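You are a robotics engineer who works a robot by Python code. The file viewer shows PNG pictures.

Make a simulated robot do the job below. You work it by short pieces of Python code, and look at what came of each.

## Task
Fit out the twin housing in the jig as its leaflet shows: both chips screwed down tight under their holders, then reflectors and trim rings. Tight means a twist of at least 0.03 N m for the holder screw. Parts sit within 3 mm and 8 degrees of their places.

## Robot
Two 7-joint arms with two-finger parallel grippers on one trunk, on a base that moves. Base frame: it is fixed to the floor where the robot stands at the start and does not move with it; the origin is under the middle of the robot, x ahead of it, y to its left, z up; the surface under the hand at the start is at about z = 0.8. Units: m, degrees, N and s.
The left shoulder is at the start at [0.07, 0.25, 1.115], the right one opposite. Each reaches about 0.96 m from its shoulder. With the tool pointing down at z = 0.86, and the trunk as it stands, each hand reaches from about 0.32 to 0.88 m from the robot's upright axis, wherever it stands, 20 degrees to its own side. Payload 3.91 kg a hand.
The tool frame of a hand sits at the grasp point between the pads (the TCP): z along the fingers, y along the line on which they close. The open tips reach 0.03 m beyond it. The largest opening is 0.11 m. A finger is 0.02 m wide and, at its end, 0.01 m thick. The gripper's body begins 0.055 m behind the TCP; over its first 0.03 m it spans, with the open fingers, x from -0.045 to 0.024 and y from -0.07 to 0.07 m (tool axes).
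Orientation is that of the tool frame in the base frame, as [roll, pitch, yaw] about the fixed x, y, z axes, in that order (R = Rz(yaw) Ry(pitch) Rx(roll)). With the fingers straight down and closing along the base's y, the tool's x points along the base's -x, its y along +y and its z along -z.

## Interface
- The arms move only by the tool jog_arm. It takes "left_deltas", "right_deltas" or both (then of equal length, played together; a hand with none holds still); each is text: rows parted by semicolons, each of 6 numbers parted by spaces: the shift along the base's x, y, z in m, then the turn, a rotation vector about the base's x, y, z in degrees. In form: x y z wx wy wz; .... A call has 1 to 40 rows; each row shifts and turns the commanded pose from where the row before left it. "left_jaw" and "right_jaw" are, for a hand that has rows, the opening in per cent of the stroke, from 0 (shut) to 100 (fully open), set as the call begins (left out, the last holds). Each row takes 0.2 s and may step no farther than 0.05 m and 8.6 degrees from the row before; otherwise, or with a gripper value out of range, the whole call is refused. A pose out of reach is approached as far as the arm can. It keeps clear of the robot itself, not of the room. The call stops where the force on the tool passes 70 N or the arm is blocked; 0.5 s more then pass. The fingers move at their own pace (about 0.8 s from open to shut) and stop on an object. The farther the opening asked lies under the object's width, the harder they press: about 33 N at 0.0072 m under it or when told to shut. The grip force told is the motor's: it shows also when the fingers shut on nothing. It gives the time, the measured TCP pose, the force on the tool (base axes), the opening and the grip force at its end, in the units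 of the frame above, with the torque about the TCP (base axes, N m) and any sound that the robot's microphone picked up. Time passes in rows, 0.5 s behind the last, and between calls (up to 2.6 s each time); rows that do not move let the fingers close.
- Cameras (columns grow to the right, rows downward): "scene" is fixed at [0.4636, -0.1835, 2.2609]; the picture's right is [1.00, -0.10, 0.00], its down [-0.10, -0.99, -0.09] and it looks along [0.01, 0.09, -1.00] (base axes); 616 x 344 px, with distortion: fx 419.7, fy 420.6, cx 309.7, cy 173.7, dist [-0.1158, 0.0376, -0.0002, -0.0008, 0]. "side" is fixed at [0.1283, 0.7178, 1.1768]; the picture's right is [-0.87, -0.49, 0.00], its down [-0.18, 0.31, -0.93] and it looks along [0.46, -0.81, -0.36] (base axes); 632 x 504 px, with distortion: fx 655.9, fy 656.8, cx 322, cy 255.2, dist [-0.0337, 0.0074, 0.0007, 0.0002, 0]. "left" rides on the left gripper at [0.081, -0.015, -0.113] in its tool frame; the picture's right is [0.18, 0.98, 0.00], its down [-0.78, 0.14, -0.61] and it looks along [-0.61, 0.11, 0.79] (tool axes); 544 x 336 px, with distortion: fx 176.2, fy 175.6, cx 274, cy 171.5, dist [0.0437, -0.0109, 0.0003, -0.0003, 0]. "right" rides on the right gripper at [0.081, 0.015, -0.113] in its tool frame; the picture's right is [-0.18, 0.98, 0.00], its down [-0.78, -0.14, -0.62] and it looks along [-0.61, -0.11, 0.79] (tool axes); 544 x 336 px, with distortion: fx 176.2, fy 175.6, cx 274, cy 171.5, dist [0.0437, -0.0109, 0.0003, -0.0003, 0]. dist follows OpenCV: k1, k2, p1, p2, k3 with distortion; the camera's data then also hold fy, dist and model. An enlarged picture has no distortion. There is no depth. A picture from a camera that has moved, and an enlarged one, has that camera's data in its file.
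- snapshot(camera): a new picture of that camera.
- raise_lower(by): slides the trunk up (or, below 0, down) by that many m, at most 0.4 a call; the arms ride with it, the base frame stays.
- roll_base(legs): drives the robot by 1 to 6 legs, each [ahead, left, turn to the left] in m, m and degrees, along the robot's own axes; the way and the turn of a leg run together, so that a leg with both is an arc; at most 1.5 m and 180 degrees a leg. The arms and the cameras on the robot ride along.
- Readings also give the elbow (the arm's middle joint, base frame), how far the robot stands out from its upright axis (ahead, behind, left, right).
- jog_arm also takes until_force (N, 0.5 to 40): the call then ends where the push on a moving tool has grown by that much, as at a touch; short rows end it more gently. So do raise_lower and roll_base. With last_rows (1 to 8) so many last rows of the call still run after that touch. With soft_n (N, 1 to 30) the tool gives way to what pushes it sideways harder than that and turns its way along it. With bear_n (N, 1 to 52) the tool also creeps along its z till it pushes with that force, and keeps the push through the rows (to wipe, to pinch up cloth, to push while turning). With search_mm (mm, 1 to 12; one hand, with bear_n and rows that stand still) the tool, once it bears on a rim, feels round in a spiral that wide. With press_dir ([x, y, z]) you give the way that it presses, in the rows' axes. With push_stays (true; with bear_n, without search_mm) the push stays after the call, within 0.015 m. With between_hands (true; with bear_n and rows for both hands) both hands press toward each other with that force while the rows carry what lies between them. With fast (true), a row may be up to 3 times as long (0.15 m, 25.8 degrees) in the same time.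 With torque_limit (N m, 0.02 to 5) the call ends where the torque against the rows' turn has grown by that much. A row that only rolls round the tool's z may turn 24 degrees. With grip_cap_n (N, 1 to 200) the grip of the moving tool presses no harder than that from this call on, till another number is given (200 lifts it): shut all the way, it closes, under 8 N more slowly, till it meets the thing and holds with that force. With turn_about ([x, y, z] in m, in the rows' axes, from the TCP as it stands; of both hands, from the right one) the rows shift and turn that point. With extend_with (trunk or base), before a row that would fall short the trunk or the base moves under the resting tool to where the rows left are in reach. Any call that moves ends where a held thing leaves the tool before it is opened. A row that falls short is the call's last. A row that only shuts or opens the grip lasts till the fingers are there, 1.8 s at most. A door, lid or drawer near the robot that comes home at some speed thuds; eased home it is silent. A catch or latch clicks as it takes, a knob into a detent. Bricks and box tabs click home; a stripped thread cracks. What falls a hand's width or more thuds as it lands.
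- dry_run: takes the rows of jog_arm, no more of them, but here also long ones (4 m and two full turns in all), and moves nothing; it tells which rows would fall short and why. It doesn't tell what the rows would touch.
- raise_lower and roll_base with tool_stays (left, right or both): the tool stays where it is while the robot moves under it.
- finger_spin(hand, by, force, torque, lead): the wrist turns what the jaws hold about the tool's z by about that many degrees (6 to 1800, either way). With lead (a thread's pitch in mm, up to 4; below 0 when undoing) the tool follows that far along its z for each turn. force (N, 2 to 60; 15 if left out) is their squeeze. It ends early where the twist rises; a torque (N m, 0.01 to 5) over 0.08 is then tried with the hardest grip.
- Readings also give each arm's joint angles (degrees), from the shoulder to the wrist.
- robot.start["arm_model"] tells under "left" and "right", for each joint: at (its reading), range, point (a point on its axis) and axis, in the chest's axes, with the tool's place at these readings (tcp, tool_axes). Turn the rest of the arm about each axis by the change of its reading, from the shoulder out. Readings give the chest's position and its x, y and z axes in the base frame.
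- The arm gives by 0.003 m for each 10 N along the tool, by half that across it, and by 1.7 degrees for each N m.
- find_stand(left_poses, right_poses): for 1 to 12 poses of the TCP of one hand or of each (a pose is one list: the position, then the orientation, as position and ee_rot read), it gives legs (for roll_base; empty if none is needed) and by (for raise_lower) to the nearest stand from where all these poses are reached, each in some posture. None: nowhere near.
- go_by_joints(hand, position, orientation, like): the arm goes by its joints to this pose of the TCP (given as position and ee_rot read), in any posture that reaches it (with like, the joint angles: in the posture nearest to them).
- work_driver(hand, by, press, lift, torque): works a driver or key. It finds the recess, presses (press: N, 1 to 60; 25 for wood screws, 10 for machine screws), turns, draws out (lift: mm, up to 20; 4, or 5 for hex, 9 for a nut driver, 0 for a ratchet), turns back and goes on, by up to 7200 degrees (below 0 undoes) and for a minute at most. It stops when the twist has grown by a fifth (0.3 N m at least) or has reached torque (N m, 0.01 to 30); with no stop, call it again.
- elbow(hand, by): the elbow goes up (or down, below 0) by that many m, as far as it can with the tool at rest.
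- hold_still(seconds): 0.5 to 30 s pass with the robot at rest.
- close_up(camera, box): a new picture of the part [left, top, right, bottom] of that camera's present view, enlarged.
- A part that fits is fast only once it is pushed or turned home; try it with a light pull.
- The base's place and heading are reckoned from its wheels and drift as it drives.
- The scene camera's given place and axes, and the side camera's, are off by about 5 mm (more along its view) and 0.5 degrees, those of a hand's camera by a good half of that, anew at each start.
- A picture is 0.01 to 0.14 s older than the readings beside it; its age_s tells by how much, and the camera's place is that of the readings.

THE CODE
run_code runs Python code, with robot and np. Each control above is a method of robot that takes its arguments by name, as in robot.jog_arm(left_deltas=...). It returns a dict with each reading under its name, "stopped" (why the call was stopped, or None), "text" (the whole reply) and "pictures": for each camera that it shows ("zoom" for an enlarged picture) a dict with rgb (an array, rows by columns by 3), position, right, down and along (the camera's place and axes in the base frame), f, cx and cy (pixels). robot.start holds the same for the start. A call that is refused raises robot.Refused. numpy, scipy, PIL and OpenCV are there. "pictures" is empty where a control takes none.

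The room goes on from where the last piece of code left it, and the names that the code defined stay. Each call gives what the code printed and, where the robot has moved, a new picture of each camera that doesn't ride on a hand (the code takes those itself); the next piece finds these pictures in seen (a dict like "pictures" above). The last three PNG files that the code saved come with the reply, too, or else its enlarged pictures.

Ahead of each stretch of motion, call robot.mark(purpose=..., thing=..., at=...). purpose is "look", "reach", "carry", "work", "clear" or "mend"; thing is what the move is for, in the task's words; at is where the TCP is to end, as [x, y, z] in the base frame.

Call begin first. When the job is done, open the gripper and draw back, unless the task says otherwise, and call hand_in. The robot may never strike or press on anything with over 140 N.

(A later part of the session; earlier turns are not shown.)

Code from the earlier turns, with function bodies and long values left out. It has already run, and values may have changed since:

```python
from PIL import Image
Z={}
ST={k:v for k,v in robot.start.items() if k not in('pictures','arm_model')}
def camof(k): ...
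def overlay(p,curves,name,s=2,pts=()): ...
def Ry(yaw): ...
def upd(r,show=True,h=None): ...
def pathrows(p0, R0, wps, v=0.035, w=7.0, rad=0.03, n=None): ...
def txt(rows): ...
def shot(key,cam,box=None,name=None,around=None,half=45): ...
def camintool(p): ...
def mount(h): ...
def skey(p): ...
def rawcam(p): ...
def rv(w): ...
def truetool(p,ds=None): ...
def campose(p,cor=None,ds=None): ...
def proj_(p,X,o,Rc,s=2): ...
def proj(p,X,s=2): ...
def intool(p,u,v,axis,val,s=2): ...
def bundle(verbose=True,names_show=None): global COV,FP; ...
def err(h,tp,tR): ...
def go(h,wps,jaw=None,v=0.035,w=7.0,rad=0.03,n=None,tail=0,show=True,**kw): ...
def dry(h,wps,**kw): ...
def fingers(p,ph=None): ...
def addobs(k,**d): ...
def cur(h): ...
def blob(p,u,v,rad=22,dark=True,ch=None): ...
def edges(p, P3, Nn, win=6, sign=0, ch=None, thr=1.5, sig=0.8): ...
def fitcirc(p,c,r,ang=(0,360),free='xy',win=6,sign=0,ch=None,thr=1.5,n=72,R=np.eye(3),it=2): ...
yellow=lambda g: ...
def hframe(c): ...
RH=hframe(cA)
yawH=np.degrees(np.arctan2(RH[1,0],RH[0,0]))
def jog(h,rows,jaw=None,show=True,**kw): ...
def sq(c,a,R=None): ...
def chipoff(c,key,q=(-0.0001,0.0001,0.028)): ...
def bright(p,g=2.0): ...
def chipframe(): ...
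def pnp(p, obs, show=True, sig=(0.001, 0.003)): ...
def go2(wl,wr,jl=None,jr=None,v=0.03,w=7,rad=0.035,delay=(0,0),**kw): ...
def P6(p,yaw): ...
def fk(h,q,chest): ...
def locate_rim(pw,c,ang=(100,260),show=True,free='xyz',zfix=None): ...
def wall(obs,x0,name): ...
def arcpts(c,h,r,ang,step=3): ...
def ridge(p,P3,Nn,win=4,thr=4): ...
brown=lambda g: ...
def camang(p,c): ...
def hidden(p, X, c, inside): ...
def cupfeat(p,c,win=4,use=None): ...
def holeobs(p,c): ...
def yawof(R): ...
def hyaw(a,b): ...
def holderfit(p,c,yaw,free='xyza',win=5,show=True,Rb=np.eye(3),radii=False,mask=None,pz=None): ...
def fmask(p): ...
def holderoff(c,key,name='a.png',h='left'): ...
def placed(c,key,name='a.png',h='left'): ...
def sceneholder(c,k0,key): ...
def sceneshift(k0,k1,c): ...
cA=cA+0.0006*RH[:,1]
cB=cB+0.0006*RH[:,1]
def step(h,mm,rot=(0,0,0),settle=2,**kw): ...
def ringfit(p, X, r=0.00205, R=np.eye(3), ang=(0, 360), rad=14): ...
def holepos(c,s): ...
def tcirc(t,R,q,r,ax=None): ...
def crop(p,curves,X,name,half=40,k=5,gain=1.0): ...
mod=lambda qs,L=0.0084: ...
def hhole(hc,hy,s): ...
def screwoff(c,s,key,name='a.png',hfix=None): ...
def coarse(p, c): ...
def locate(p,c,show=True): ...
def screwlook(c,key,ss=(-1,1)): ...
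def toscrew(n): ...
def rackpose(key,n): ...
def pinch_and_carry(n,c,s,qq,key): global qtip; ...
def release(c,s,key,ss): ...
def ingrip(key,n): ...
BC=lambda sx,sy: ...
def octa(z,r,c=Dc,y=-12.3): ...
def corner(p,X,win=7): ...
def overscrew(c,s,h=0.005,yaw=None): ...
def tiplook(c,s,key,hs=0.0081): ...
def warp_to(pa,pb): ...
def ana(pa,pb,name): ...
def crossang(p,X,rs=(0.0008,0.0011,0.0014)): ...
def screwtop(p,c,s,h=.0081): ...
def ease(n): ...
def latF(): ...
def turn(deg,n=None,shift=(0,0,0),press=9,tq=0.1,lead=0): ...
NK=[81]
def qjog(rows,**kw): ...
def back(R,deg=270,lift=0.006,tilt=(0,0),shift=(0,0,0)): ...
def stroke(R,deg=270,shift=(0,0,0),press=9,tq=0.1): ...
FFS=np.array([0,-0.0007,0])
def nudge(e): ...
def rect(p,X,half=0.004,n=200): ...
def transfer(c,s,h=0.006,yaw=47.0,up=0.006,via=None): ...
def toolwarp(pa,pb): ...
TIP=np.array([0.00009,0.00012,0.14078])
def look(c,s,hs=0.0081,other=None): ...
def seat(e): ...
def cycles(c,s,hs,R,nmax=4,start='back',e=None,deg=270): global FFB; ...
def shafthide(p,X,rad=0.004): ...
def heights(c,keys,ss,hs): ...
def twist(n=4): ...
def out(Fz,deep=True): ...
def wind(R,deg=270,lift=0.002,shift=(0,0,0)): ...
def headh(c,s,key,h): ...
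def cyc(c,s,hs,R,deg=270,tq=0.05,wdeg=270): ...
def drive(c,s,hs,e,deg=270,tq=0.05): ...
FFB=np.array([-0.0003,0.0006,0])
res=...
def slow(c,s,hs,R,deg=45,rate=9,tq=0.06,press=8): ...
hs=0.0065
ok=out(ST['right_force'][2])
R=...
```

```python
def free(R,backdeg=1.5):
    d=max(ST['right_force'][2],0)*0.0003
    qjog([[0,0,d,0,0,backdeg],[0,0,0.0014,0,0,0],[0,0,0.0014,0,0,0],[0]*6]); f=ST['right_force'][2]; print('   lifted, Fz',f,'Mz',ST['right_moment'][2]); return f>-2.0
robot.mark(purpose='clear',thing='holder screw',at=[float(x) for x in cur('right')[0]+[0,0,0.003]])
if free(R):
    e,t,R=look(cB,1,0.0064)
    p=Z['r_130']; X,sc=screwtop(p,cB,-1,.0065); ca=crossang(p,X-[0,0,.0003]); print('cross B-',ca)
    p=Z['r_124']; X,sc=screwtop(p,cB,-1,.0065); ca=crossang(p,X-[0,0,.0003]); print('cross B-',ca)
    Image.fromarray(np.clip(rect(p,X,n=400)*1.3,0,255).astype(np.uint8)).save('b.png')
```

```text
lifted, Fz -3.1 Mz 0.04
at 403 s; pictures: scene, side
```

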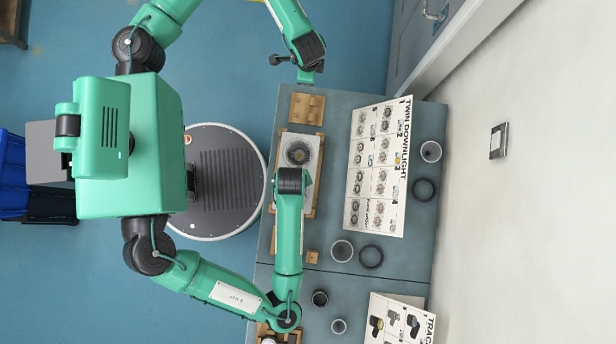

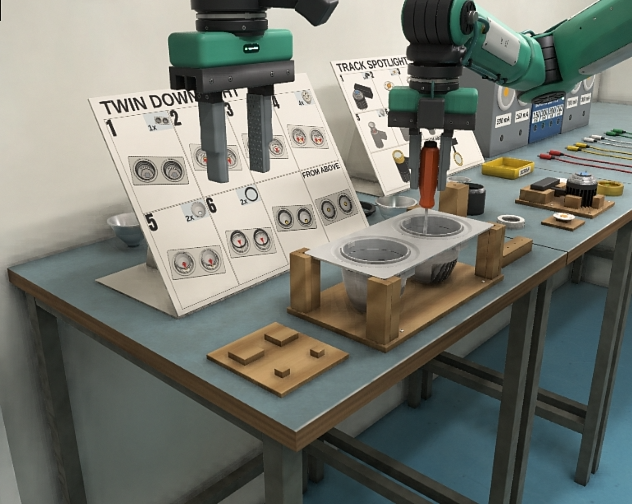

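```python
for i in range(3):
    qjog([[0,0,0,0,0,2.0],[0]*6]); print(ST['right_ee_rot'],ST['right_force'],ST['right_moment'])
    if ST['right_force'][2]>-1.6: break
e,t,R=look(cB,1,0.0064)
p=shot('s_93','side',box=[270,190,520,370]); ana(Z['s_91'],p,'c.png')
for k in('r_130','r_124'):
    p=Z[k]; X,sc=screwtop(p,cB,-1,.0065); ca=crossang(p,X-[0,0,.0003]); print('cross B-',ca)
Image.fromarray(np.clip(rect(p,X,n=400)*1.3,0,255).astype(np.uint8)).save('b.png')
```

```text
[-179.8, -0.4, -71.4] [0.2, 0.6, -3.3] [0.1, -0.07, 0.0]
[-179.9, -0.5, -69.1] [0.4, -0.2, -0.2] [-0.01, -0.01, 0.0]
   r_134 tip-head [ 0.71 -0.58  0.16] tilt [ 0.22 -0.3 ] yaw 111.0 side [ 0.1 -0.1] Fz -0.2 Mz 0.0 t 404.0 
cross B- (np.float64(10.924407315563194), np.float64(15.130579136190054))
cross B- (np.float64(5.326415394548194), np.float64(9.019197498229476))
at 404 s; pictures: scene, side, a.png, c.png, b.png
```

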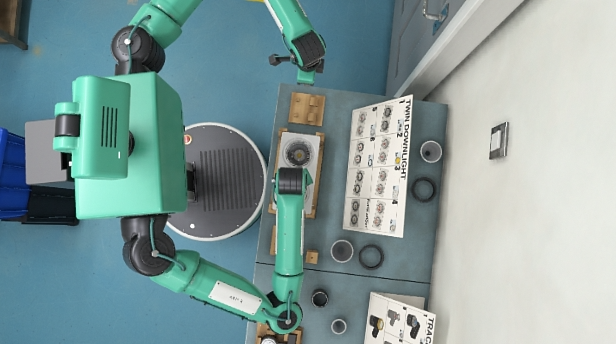

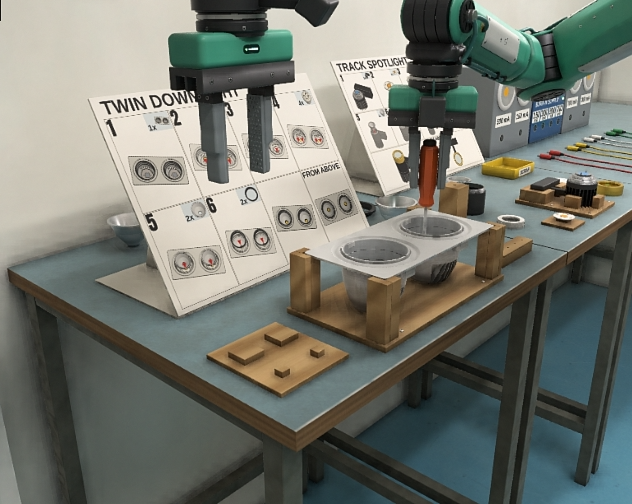

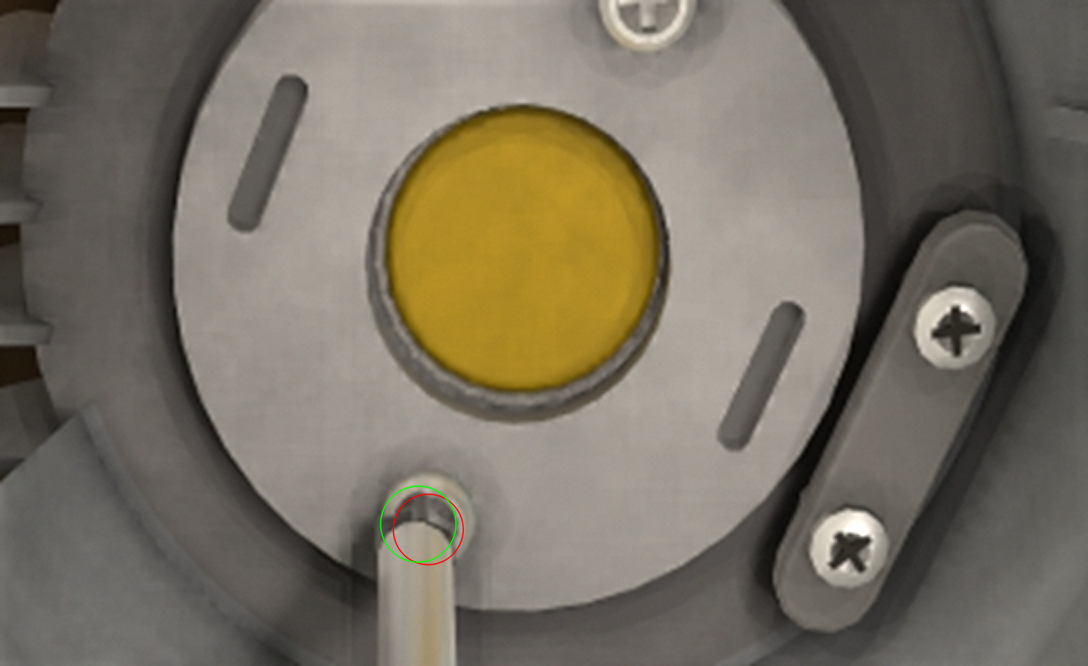

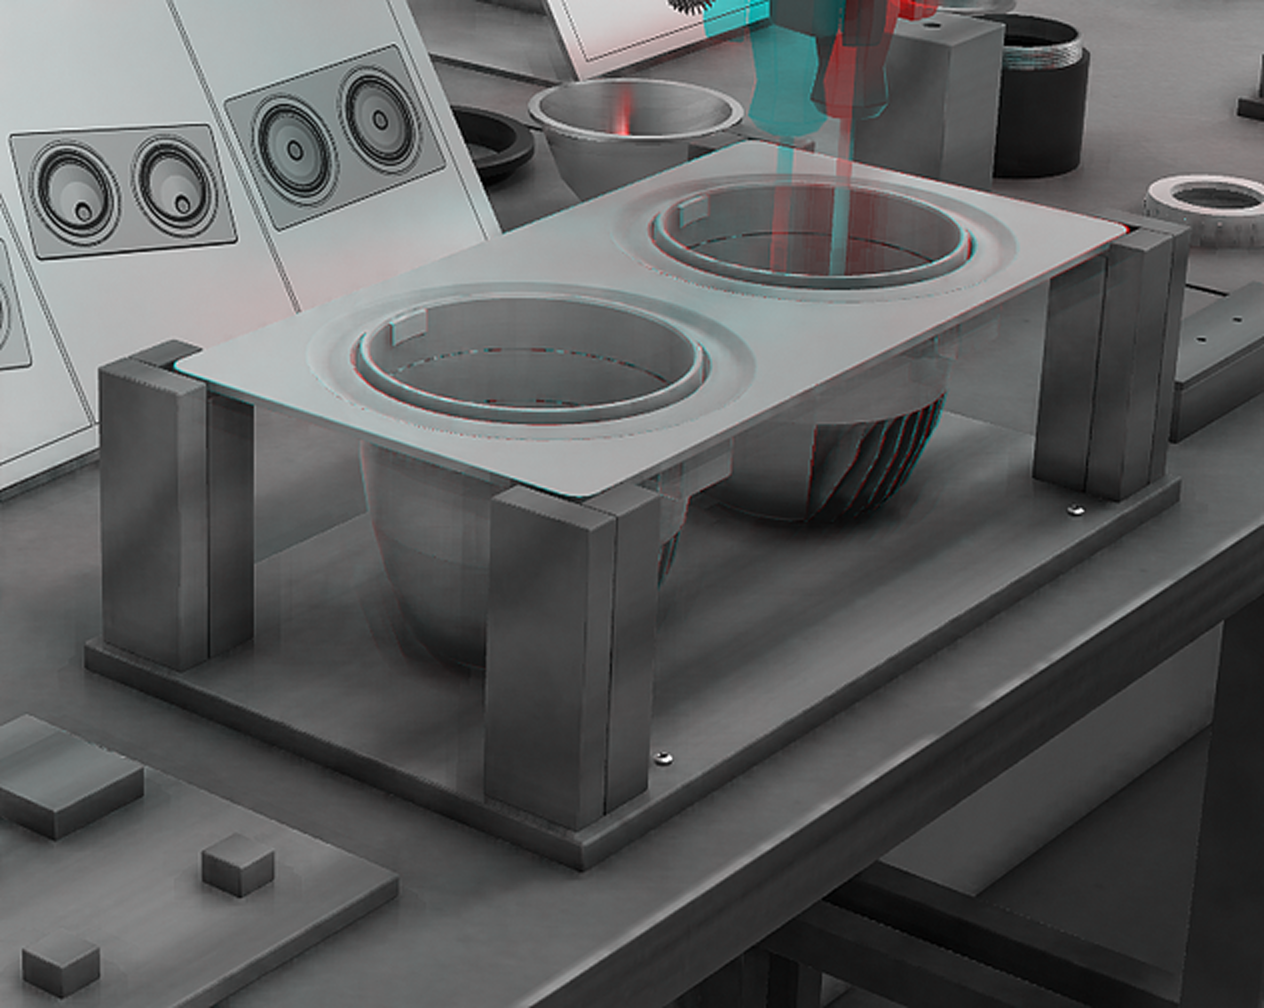

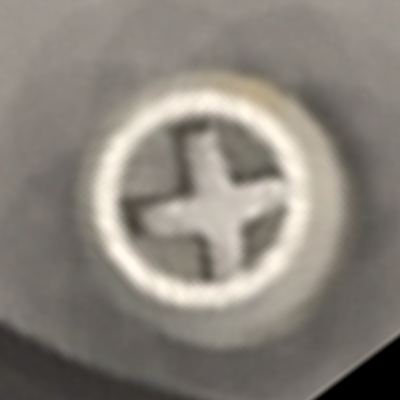

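```python
print([k for k in ST if not k.startswith(('left_','right_','stopped in'))])
transfer(cB,-1,h=0.0015,yaw=-146.0,up=0.002)
hs=0.0065; e,t,R=look(cB,-1,hs)
p=Z['r_%d'%NK[0]]; X,sc=screwtop(p,cB,1,.0064); print('B+ cross',crossang(p,X-[0,0,.0003]),sc); Image.fromarray(np.clip(rect(p,X,n=400)*1.3,0,255).astype(np.uint8)).save('b.png')
if np.linalg.norm(e[:2])<0.003 and e[2]>0.0005:
    robot.mark(purpose='work',thing='holder screw',at=[float(x) for x in overscrew(cB,-1,-0.004)[0]])
    seat(e); e,t,R=look(cB,-1,hs)
```

```text
['stopped', 'text', 'time_s', 'trunk travel left (down, up)', 'robot x, y, heading', 'stands out', 'chest position', 'chest axes', "left joints allow a turn about the tool's z of", "right joints allow a turn about the tool's z of", 'turned']
every row is in reach
right [0.4231, -0.1345, 0.9771] [-179.9, -0.3, 33.8] F [-0.1, 0.1, 0.0] M [-0.01, 0.0, 0.01] w 0.0248 g 32.9
t 406.1 stopped: None
  >> ["right joints allow a turn about the tool's z of: [130.0, -220.0]"]
   r_135 tip-head [ 0.14 -0.08  3.64] tilt [0.26 0.16] yaw -146.0 side [-0.  -0.1] Fz 0.0 Mz 0.01 t 406.1 
B+ cross (np.float64(57.92805690344325), np.float64(9.8117678696925)) 79.54537834050664
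   r_136 tip-head [ 0.46  0.7  -0.79] tilt [0.29 0.14] yaw -146.2 side [-0.  -0.4] Fz 2.4 Mz 0.01 t 407.0
at 407 s; pictures: scene, side, b.png, a.png
```

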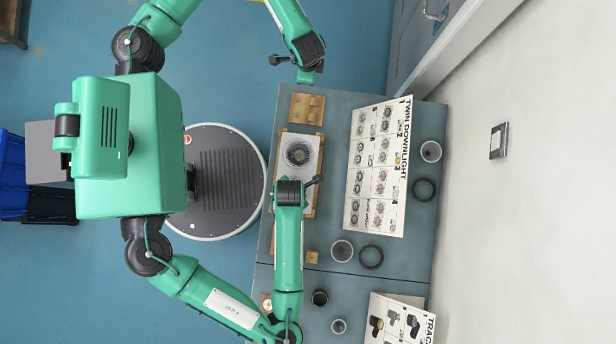

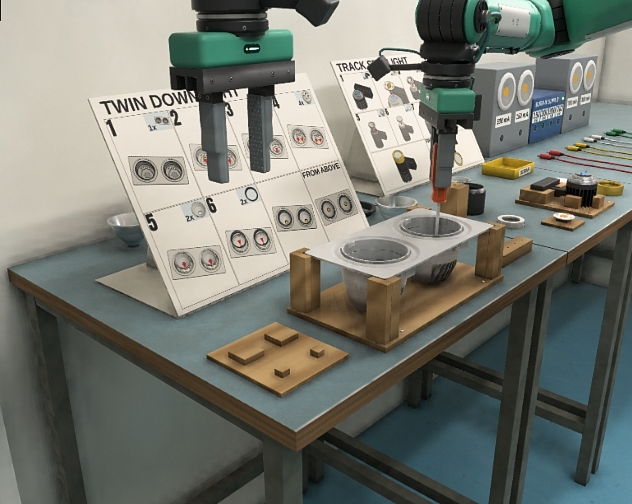

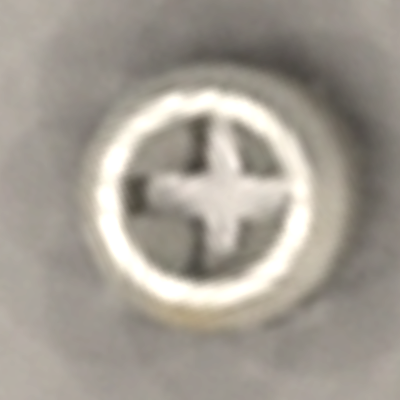

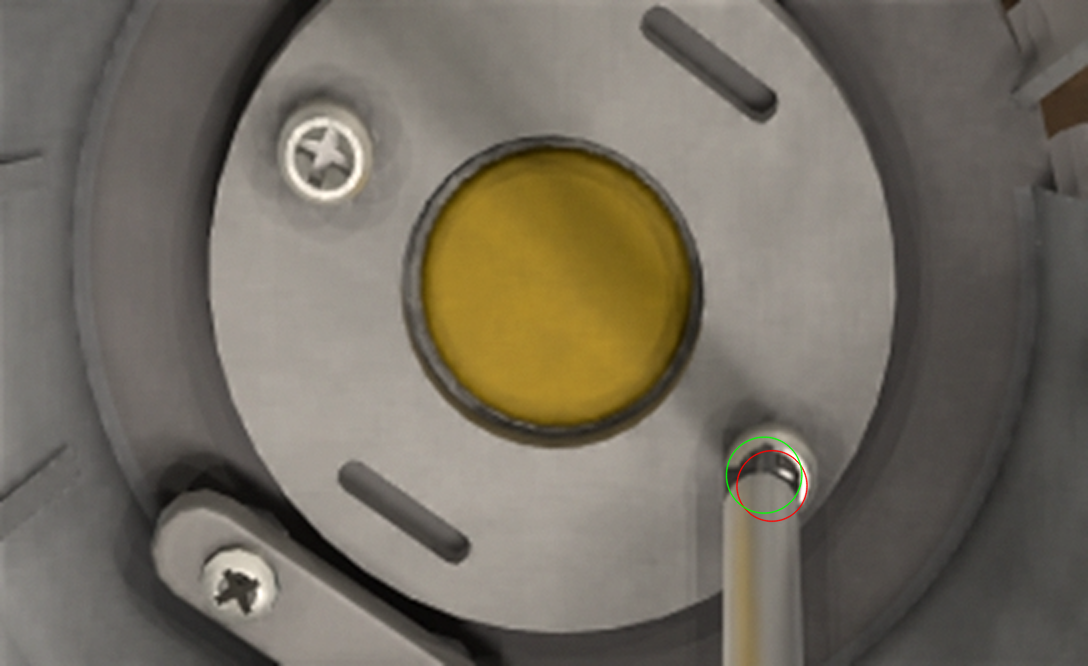

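```python
qjog([[-0.5*e[0],-0.7*e[1],0,0,0,-3],[0,0,0,0,0,-3],[0,0,0,0,0,-3],[0,0,0,0,0,-3],[0,0,0,0,0,-3],[0,0,0,0,0,-3]],bear_n=6,torque_limit=0.12,turn_about=[float(x) for x in R@TIP])
e,t,R=look(cB,-1,hs); print('tip at',(hs+e[2])*1000); tw=twist(5)
```

```text
r_137 tip-head [ 0.46 -0.15 -0.97] tilt [ 0.14 -0.07] yaw -163.8 side [-0.6 -0.9] Fz 4.4 Mz 0.02 t 408.7 
tip at 5.5310155980168805
   twist -0.002 +- 0.007  Fz 4.4 sd 0.5
at 410 s; pictures: scene, side, a.png
```

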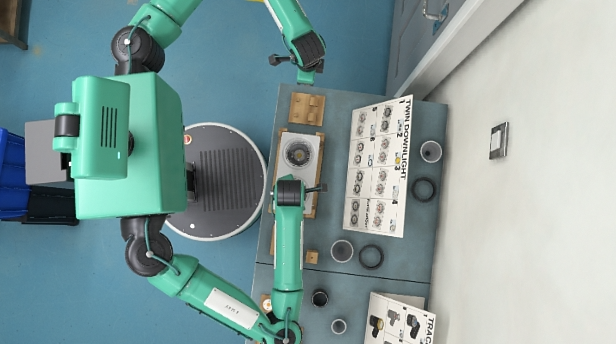

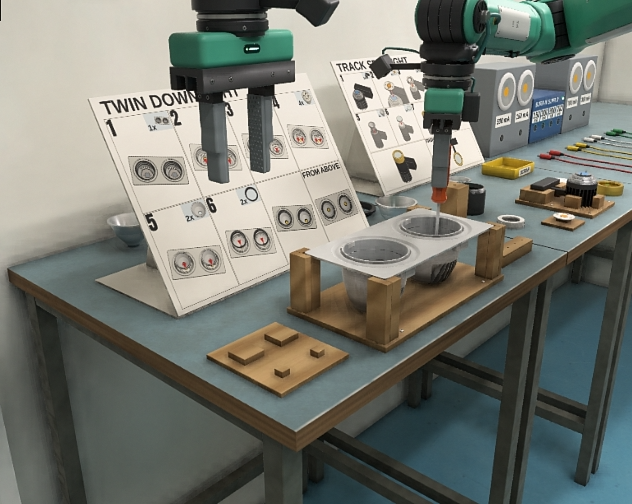

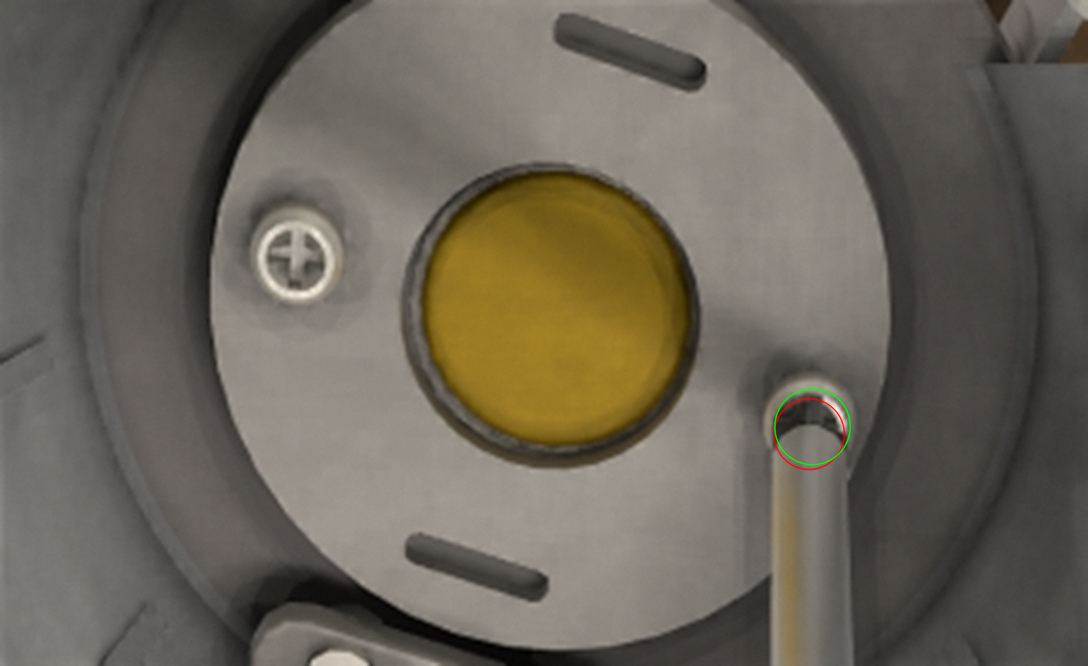

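```python
rows=np.zeros((6,6)); rows[:,5]=3.0; rows[0,:3]=latF()*0.0005
qjog(rows,bear_n=6,torque_limit=0.03,turn_about=[float(x) for x in R@TIP])
e,t,R=look(cB,-1,hs); print('tip at',(hs+e[2])*1000)
```

```text
r_138 tip-head [ 0.46  0.07 -1.19] tilt [0.46 0.32] yaw -146.2 side [ 0.7 -0.1] Fz 6.5 Mz -0.04 t 412.5 
tip at 5.3114874944959976
at 413 s; pictures: scene, side, a.png
```

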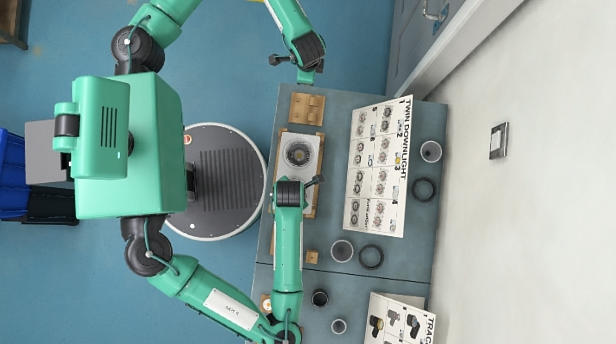

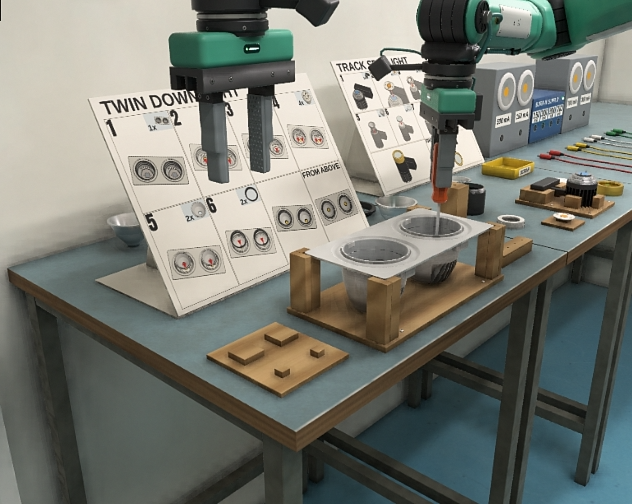

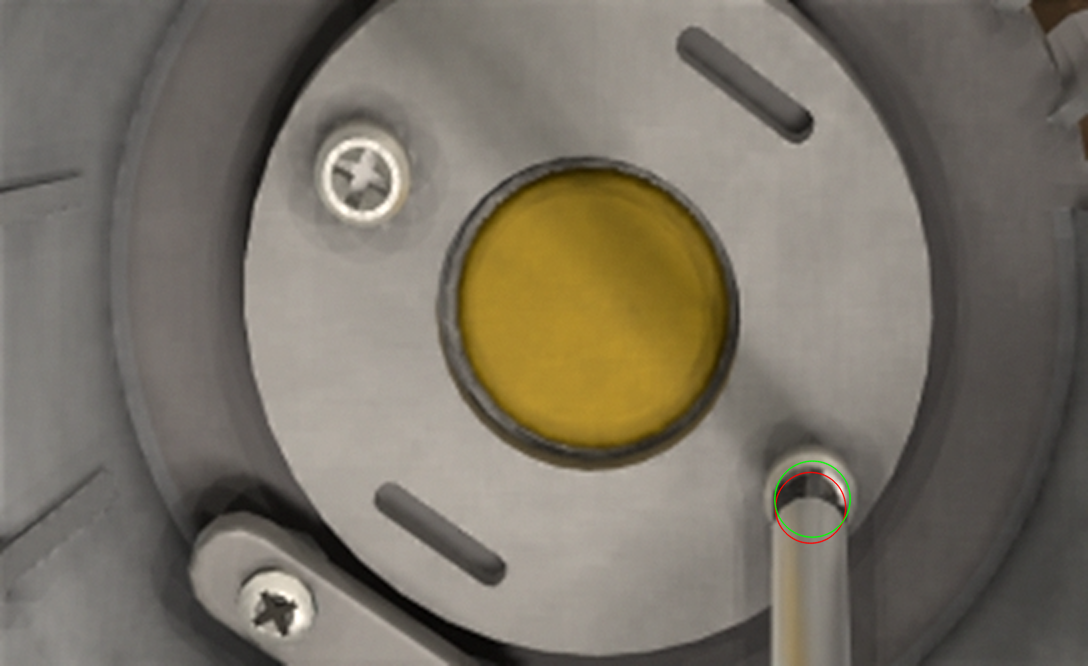

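```python
r,e,R=slow(cB,-1,hs,R,25,2.5,tq=0.1,press=9); tw=twist(3)
```

```text
r_139 tip-head [ 0.4  -0.19 -0.89] tilt [0.74 0.  ] yaw -170.8 side [ 0.8 -0.4] Fz 6.3 Mz -0.03 t 415.7 
   tip at 5.61
   twist -0.012 +- 0.013  Fz 7.0 sd 0.7
at 417 s; pictures: scene, side, a.png
```

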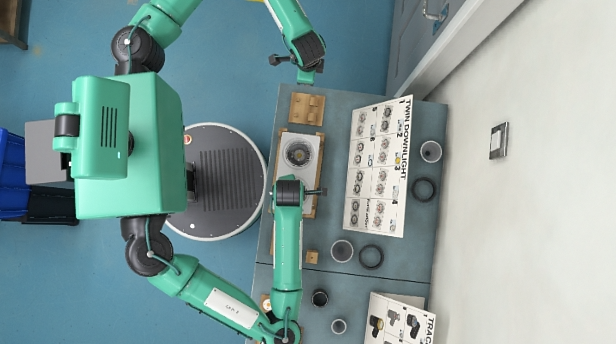

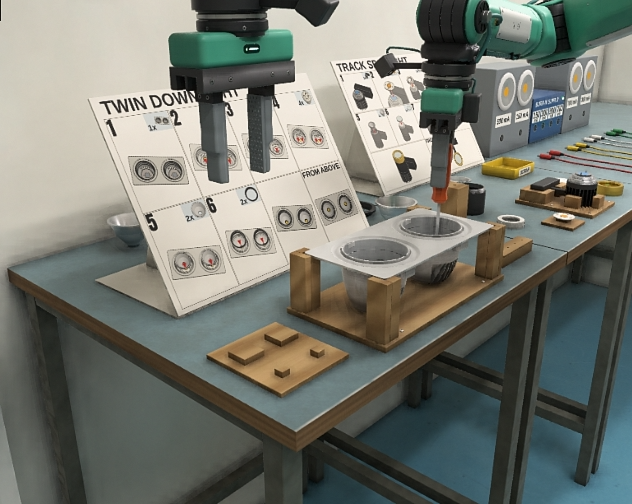

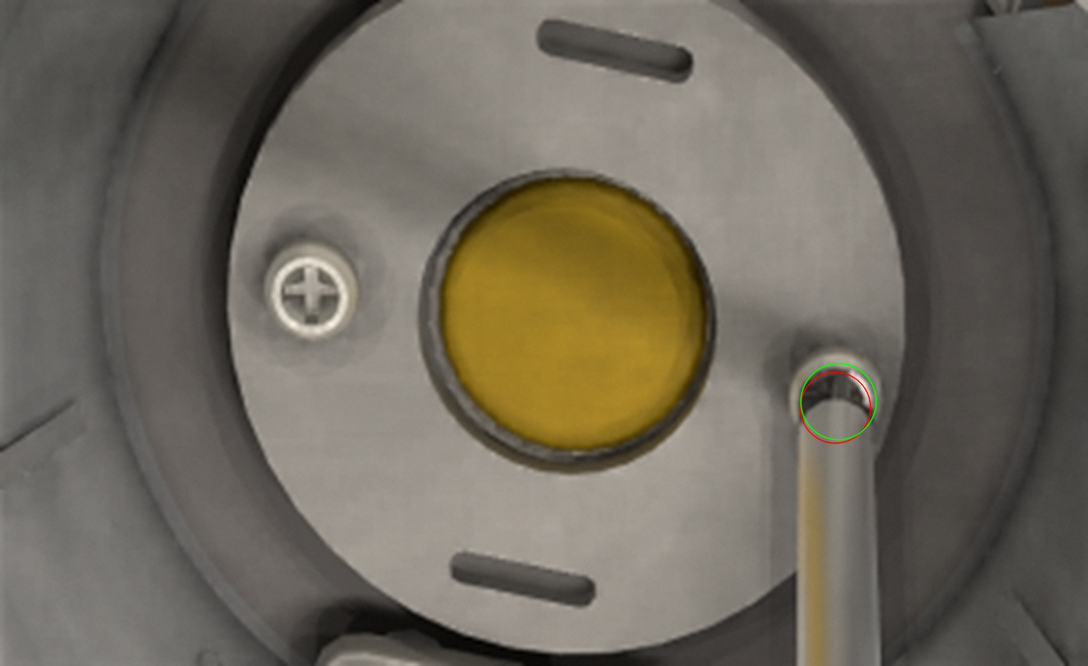

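```python
r,e,R=slow(cB,-1,hs,R,78,8.7,tq=0.1,press=9); tw=twist(4)
```

```text
>> stopped in row 9 (right hand): the torque grew by the amount asked; the commanded pose is now the measured one ['stopped in row 9 (right hand): the torque grew by the amount asked; the commanded pose is now the measured one']
   r_140 tip-head [-0.04 -0.43 -2.34] tilt [ 0.24 -1.14] yaw 118.4 side [ 0.1 -0.4] Fz 0.1 Mz 0.02 t 419.0 
   tip at 4.16
   twist 0.020 +- 0.014  Fz -0.7 sd 0.6
at 420 s; pictures: scene, side, a.png
```

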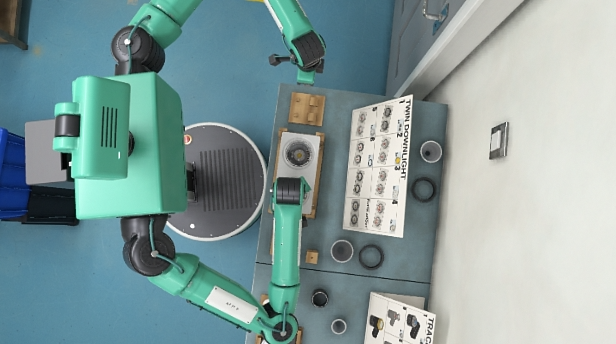

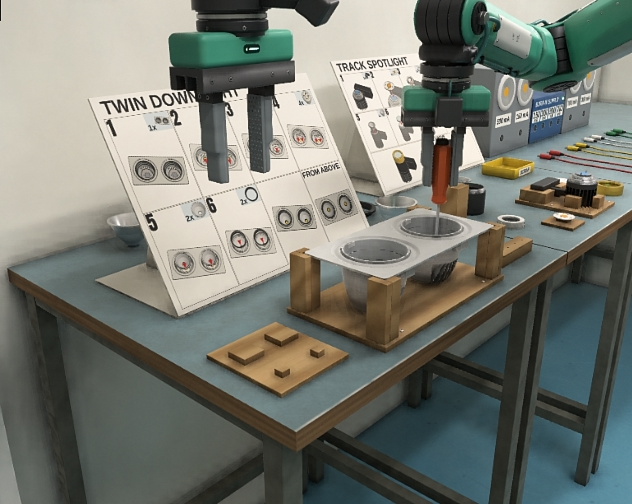

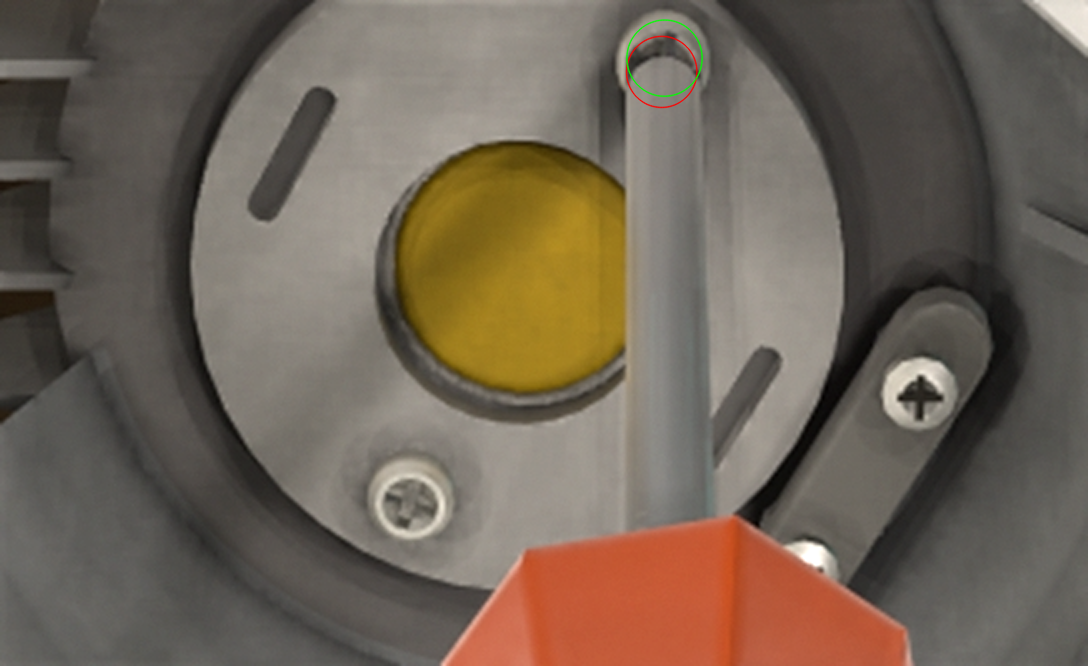

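```python
r,e,R=slow(cB,-1,hs,R,17,3.4,tq=0.15,press=5); tw=twist(7); print(ST["right joints allow a turn about the tool's z of"])
```

```text
>> stopped in row 4 (right hand): the torque grew by the amount asked; the commanded pose is now the measured one ['stopped in row 4 (right hand): the torque grew by the amount asked; the commanded pose is now the measured one']
   r_141 tip-head [-0.12 -0.46 -2.3 ] tilt [-0.09 -1.24] yaw 111.1 side [-0.  -0.6] Fz -0.6 Mz 0.1 t 421.6 
   tip at 4.20
   twist 0.071 +- 0.008  Fz -0.6 sd 0.5
[20.0, -330.0]
at 424 s; pictures: scene, side, a.png
```

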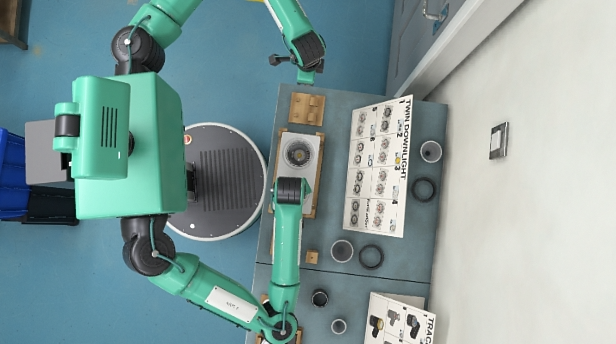

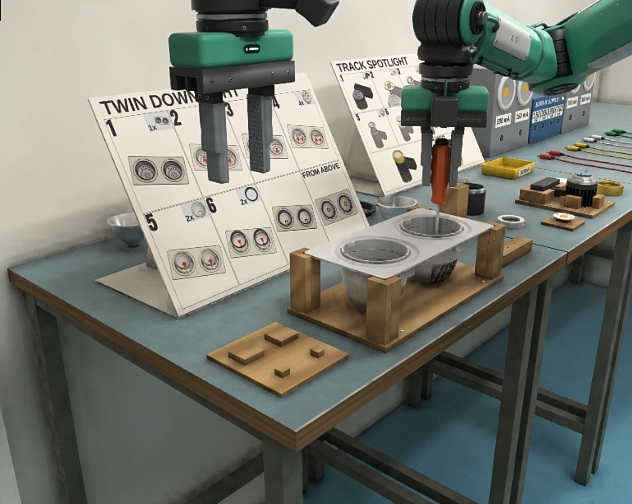

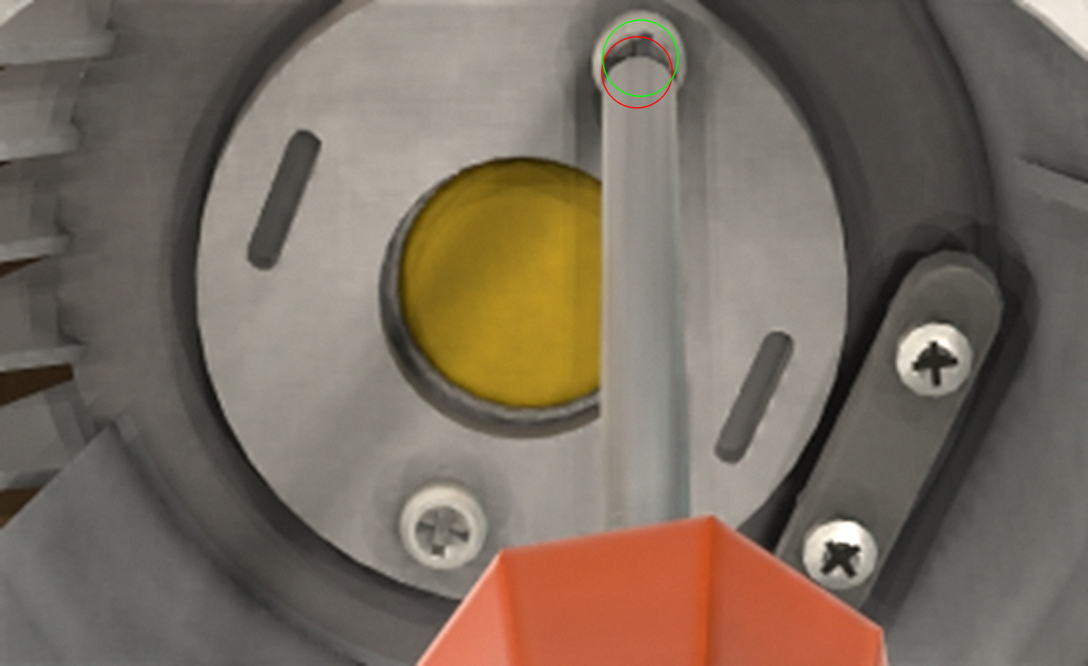

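```python
def free(R,backdeg=4.5):
    d=max(ST['right_force'][2],0)*0.0003
    qjog([[0,0,d,0,0,backdeg*.6],[0,0,0.0004,0,0,backdeg*.4],[0,0,0.001,0,0,0],[0,0,0.0014,0,0,0],[0]*6],turn_about=[float(x) for x in R@TIP])
    for i in range(3):
        f=ST['right_force'][2]; print('   lifted, Fz',f,'Mz',ST['right_moment'][2],ST['right_ee_rot'])
        if f>-1.7: return True
        qjog([[0,0,0,0,0,1.8],[0]*6])
    return ST['right_force'][2]>-1.7
robot.mark(purpose='clear',thing='holder screw',at=[float(x) for x in cur('right')[0]+[0,0,0.003]])
ok=free(R); e,t,R=look(cB,-1,hs)
p0,R0=cur('right')
for s in(-1,1):
    tg,Rr=overscrew(cA,s,0.0,47); rows=[[0,0,0.065,0,0,0],list(tg-p0)[:2]+[0,0,0,150],[0,0,tg[2]-p0[2]-0.065,0,0,(47-yawof(R0))%360-150]]+[[0,0,0,0,0,-20]]*15
    print(robot.dry_run(right_deltas=txt(rows))['text'])
```

```text
lifted, Fz -0.3 Mz -0.02 [179.8, -0.9, -64.8]
   r_142 tip-head [ 0.02 -0.38 -0.25] tilt [ 0.15 -0.81] yaw 115.3 side [-0.1  0.1] Fz -0.3 Mz -0.02 t 424.9 
every row is in reach
every row is in reach
at 425 s; pictures: scene, side, a.png
```

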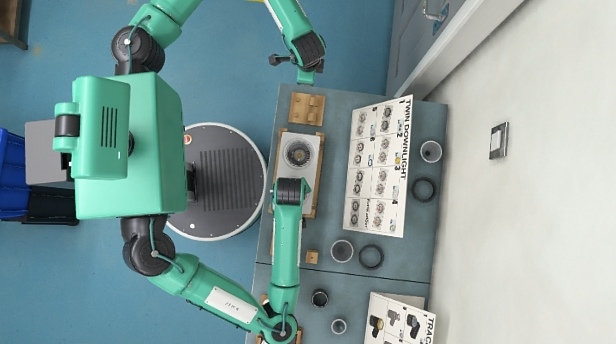

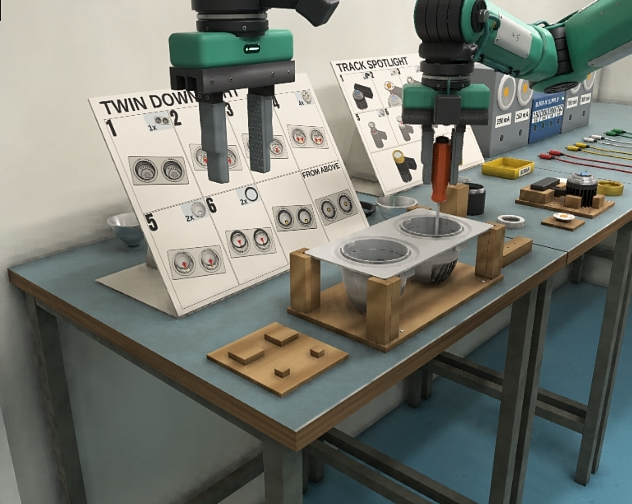

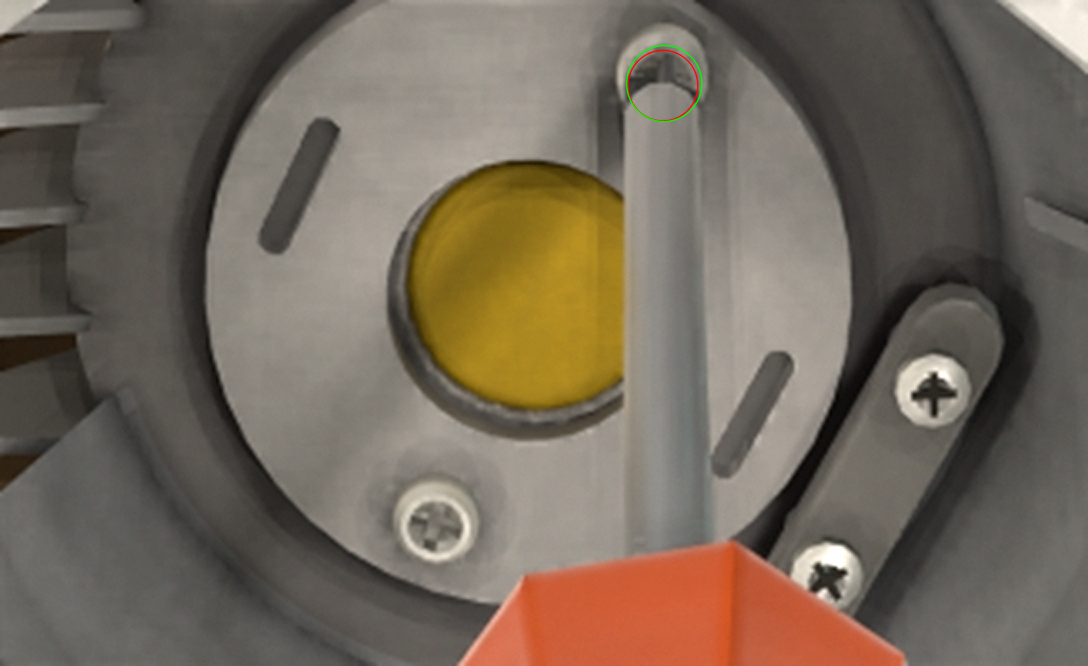

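```python
def hop(c,s,h=0.007,yaw=47.0,ztop=1.04):
    p0,R0=cur('right'); y0=yawof(R0); turn=(yaw-y0)%360; tg,Rr=overscrew(c,s,h,yaw)
    I=np.eye(3); rows=pathrows(p0,I,[([p0[0],p0[1],ztop+0.006],I),([tg[0],tg[1],ztop+0.006],I),(tg,I)],v=0.02,rad=0.022)
    n=len(rows); wt=np.ones(n); wt[0]=0; wt[1]=.6; wt[-1]=.3; wt/=wt.sum(); rows[:,5]=turn*wt
    tl=np.degrees(R0[:2,2]); rows[1,3:5]=[-tl[1],tl[0]]; print(n,rows[:,5].max())
    P=p0+np.cumsum(rows[:,:3],0); print(np.round(P-[0,0,0.1408],3).tolist())
    rows=np.vstack([rows,np.zeros((2,6))]); dr=robot.dry_run(right_deltas=txt(rows))['text']; print(dr)
    if 'every row' not in dr or rows[:,5].max()>25.5: return
    robot.mark(purpose='reach',thing='holder screw',at=[float(x) for x in tg]); return jog('right',rows,fast=True)
hop(cA,-1)
print(ST['right_joint angles'],ST['right_elbow'])
e,t,R=look(cA,-1,0.0081)
p=Z['r_%d'%NK[0]]
for s in(-1,1):
    X,sc=screwtop(p,cA,s); print(s,np.round(RH.T@(X-holepos(cA,s))*1000,2),round(sc))
hc,hy,m=holderfit(p,cA+[0,0,.0039],yawH,free='xy',mask=lambda X:shafthide(p,X)|hidden(p,X,cA,True)|np.any([np.linalg.norm((X-holepos(cA,s))[:,:2],axis=1)<0.0045 for s in(-1,1)],0)); print(np.round(RH.T@(hc-cA)*1000,2))
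```

```text
16 20.986289868326434
[[0.422, -0.129, 0.839], [0.422, -0.129, 0.854], [0.422, -0.129, 0.872], [0.423, -0.129, 0.89], [0.424, -0.122, 0.902], [0.427, -0.107, 0.905], [0.432, -0.088, 0.905], [0.436, -0.07, 0.905], [0.44, -0.052, 0.905], [0.444, -0.033, 0.905], [0.447, -0.017, 0.904], [0.449, -0.007, 0.894], [0.45, -0.006, 0.877], [0.45, -0.006, 0.859], [0.45, -0.006, 0.846], [0.45, -0.006, 0.84]]
every row is in reach
right [0.4498, -0.0049, 0.9834] [-179.9, -0.5, -132.9] F [0.3, -0.3, 0.2] M [0.03, 0.02, 0.01] w 0.0248 g 33.2
t 428.8 stopped: None
  >> ["right joints allow a turn about the tool's z of: [310.0, -30.0]"]
[78.5, 21.0, -90.9, 113.6, -101.8, 90.1, -134.5] [0.4429, -0.3765, 1.1795]
   r_143 tip-head [-1.88  0.93  8.49] tilt [-0.06 -0.27] yaw 47.2 side [-0.1  0.2] Fz 0.2 Mz 0.01 t 428.8 
-1 [-0.03  0.02  8.1 ] 49
1 [0.11 0.01 8.1 ] 76
holder [0.4536 0.0101 0.8288] yaw -12.17 [19.81  8.72  1.58] n 91 med 0.63
[0.5  0.64 3.9 ]
at 429 s; pictures: scene, side, a.png
```

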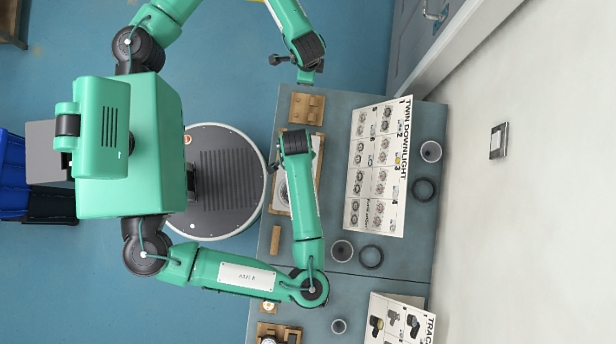

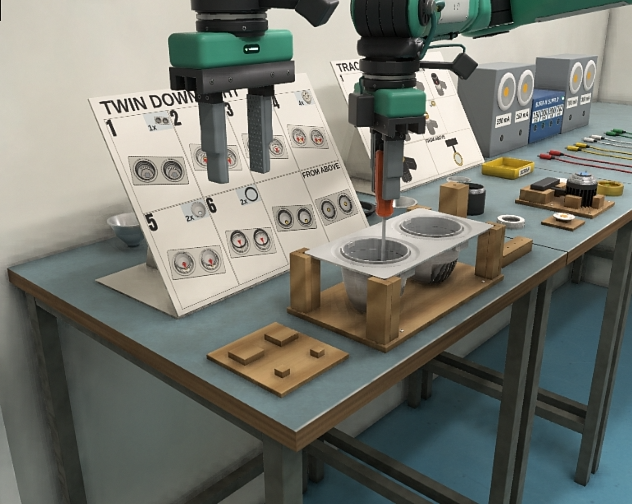

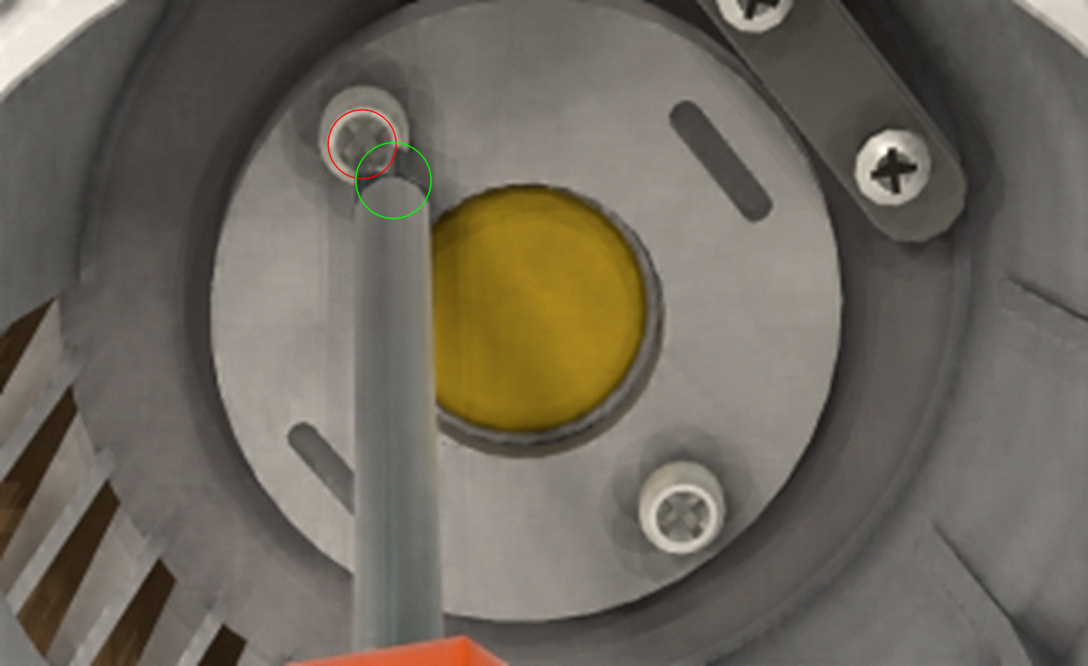

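```python
def rundown(c,s,hs,e,n,deg=280,R=None):
    global FFB,FFS
    for i in range(n):
        if e is None:
            back(R,deg,shift=FFB,lift=max(ST['right_force'][2],0)*0.0003+0.0042); e,t,R=look(c,s,hs); FFB=FFB-0.3*np.array([e[0],e[1],0])
            if ST['right_force'][2]<-2.2: print('stuck?'); return None,hs
        if np.linalg.norm(e[:2])>0.0032 or e[2]<0.0003: print('off; stop'); return None,hs
        res=drive(c,s,hs,e,deg,0.06)
        if res is None: return None,hs
        r,e,R=res; hs-=deg/360*0.00045; FFS=FFS+0.3*latF()*0.0007
        if r['stopped'] or np.linalg.norm(e[:2])>0.0009 or (e[2]<-0.002 and twist(3)>0.025): return res,hs
        e=None
    return res,hs
step('right',-e*1000+[0,0,2.5],settle=1); e,t,R=look(cA,-1,0.0081)
robot.mark(purpose='work',thing='holder screw',at=[float(x) for x in overscrew(cA,-1,-0.004)[0]])
res,hs=rundown(cA,-1,0.0081,e,3); print(hs,FFB,FFS)
```

```text
right [0.4522, -0.0065, 0.9783] [-179.9, -0.5, -133.0] F [0.0, 0.3, -0.4] M [0.01, -0.01, 0.01] w 0.0248 g 32.9
t 429.7 stopped: None
  >> ["right joints allow a turn about the tool's z of: [310.0, -30.0]"]
   r_144 tip-head [ 0.46 -0.19  2.81] tilt [-0.03 -0.25] yaw 47.1 side [0.1 0.1] Fz -0.4 Mz 0.01 t 429.7 
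   r_145 tip-head [-0.32 -0.03 -0.64] tilt [-0.08 -0.27] yaw 47.1 side [-0.4 -0.2] Fz 5.2 Mz 0.01 t 430.6 
   r_146 tip-head [-0.34 -0.45 -1.08] tilt [ 0.41 -0.1 ] yaw 127.2 side [-0.1  0.9] Fz 6.3 Mz -0.03 t 433.8 
stroke: tip at 7.02
   r_147 tip-head [0.33 0.89 1.9 ] tilt [-0.06 -0.46] yaw 47.1 side [-0.1  0.2] Fz -0.5 Mz -0.01 t 437.4 
   r_148 tip-head [ 0.18  0.02 -0.38] tilt [ 0.01 -0.41] yaw 46.9 side [-0.  -0.1] Fz 4.1 Mz 0.02 t 438.3 
   r_149 tip-head [-0.21 -0.48 -1.17] tilt [0.45 0.21] yaw 127.3 side [-0.2  1.3] Fz 6.4 Mz 0.0 t 441.5 
stroke: tip at 6.58
   r_150 tip-head [ 0.07 -0.21  2.63] tilt [ 0.03 -0.37] yaw 47.1 side [ 0.3 -0.1] Fz -0.8 Mz -0.04 t 444.9 
   r_151 tip-head [-0.01  0.45 -0.22] tilt [ 0.01 -0.35] yaw 47.0 side [-0.2 -0.5] Fz 6.7 Mz 0.0 t 445.8 
   r_152 tip-head [-0.22 -0.59 -1.11] tilt [ 0.21 -0.03] yaw 127.1 side [-0.2  0.1] Fz 7.3 Mz -0.04 t 449.0 
stroke: tip at 6.29
0.007050000000000001 [-0.0004  0.0004  0.    ] [-0.0001 -0.0002  0.    ]
at 449 s; pictures: scene, side, a.png
```

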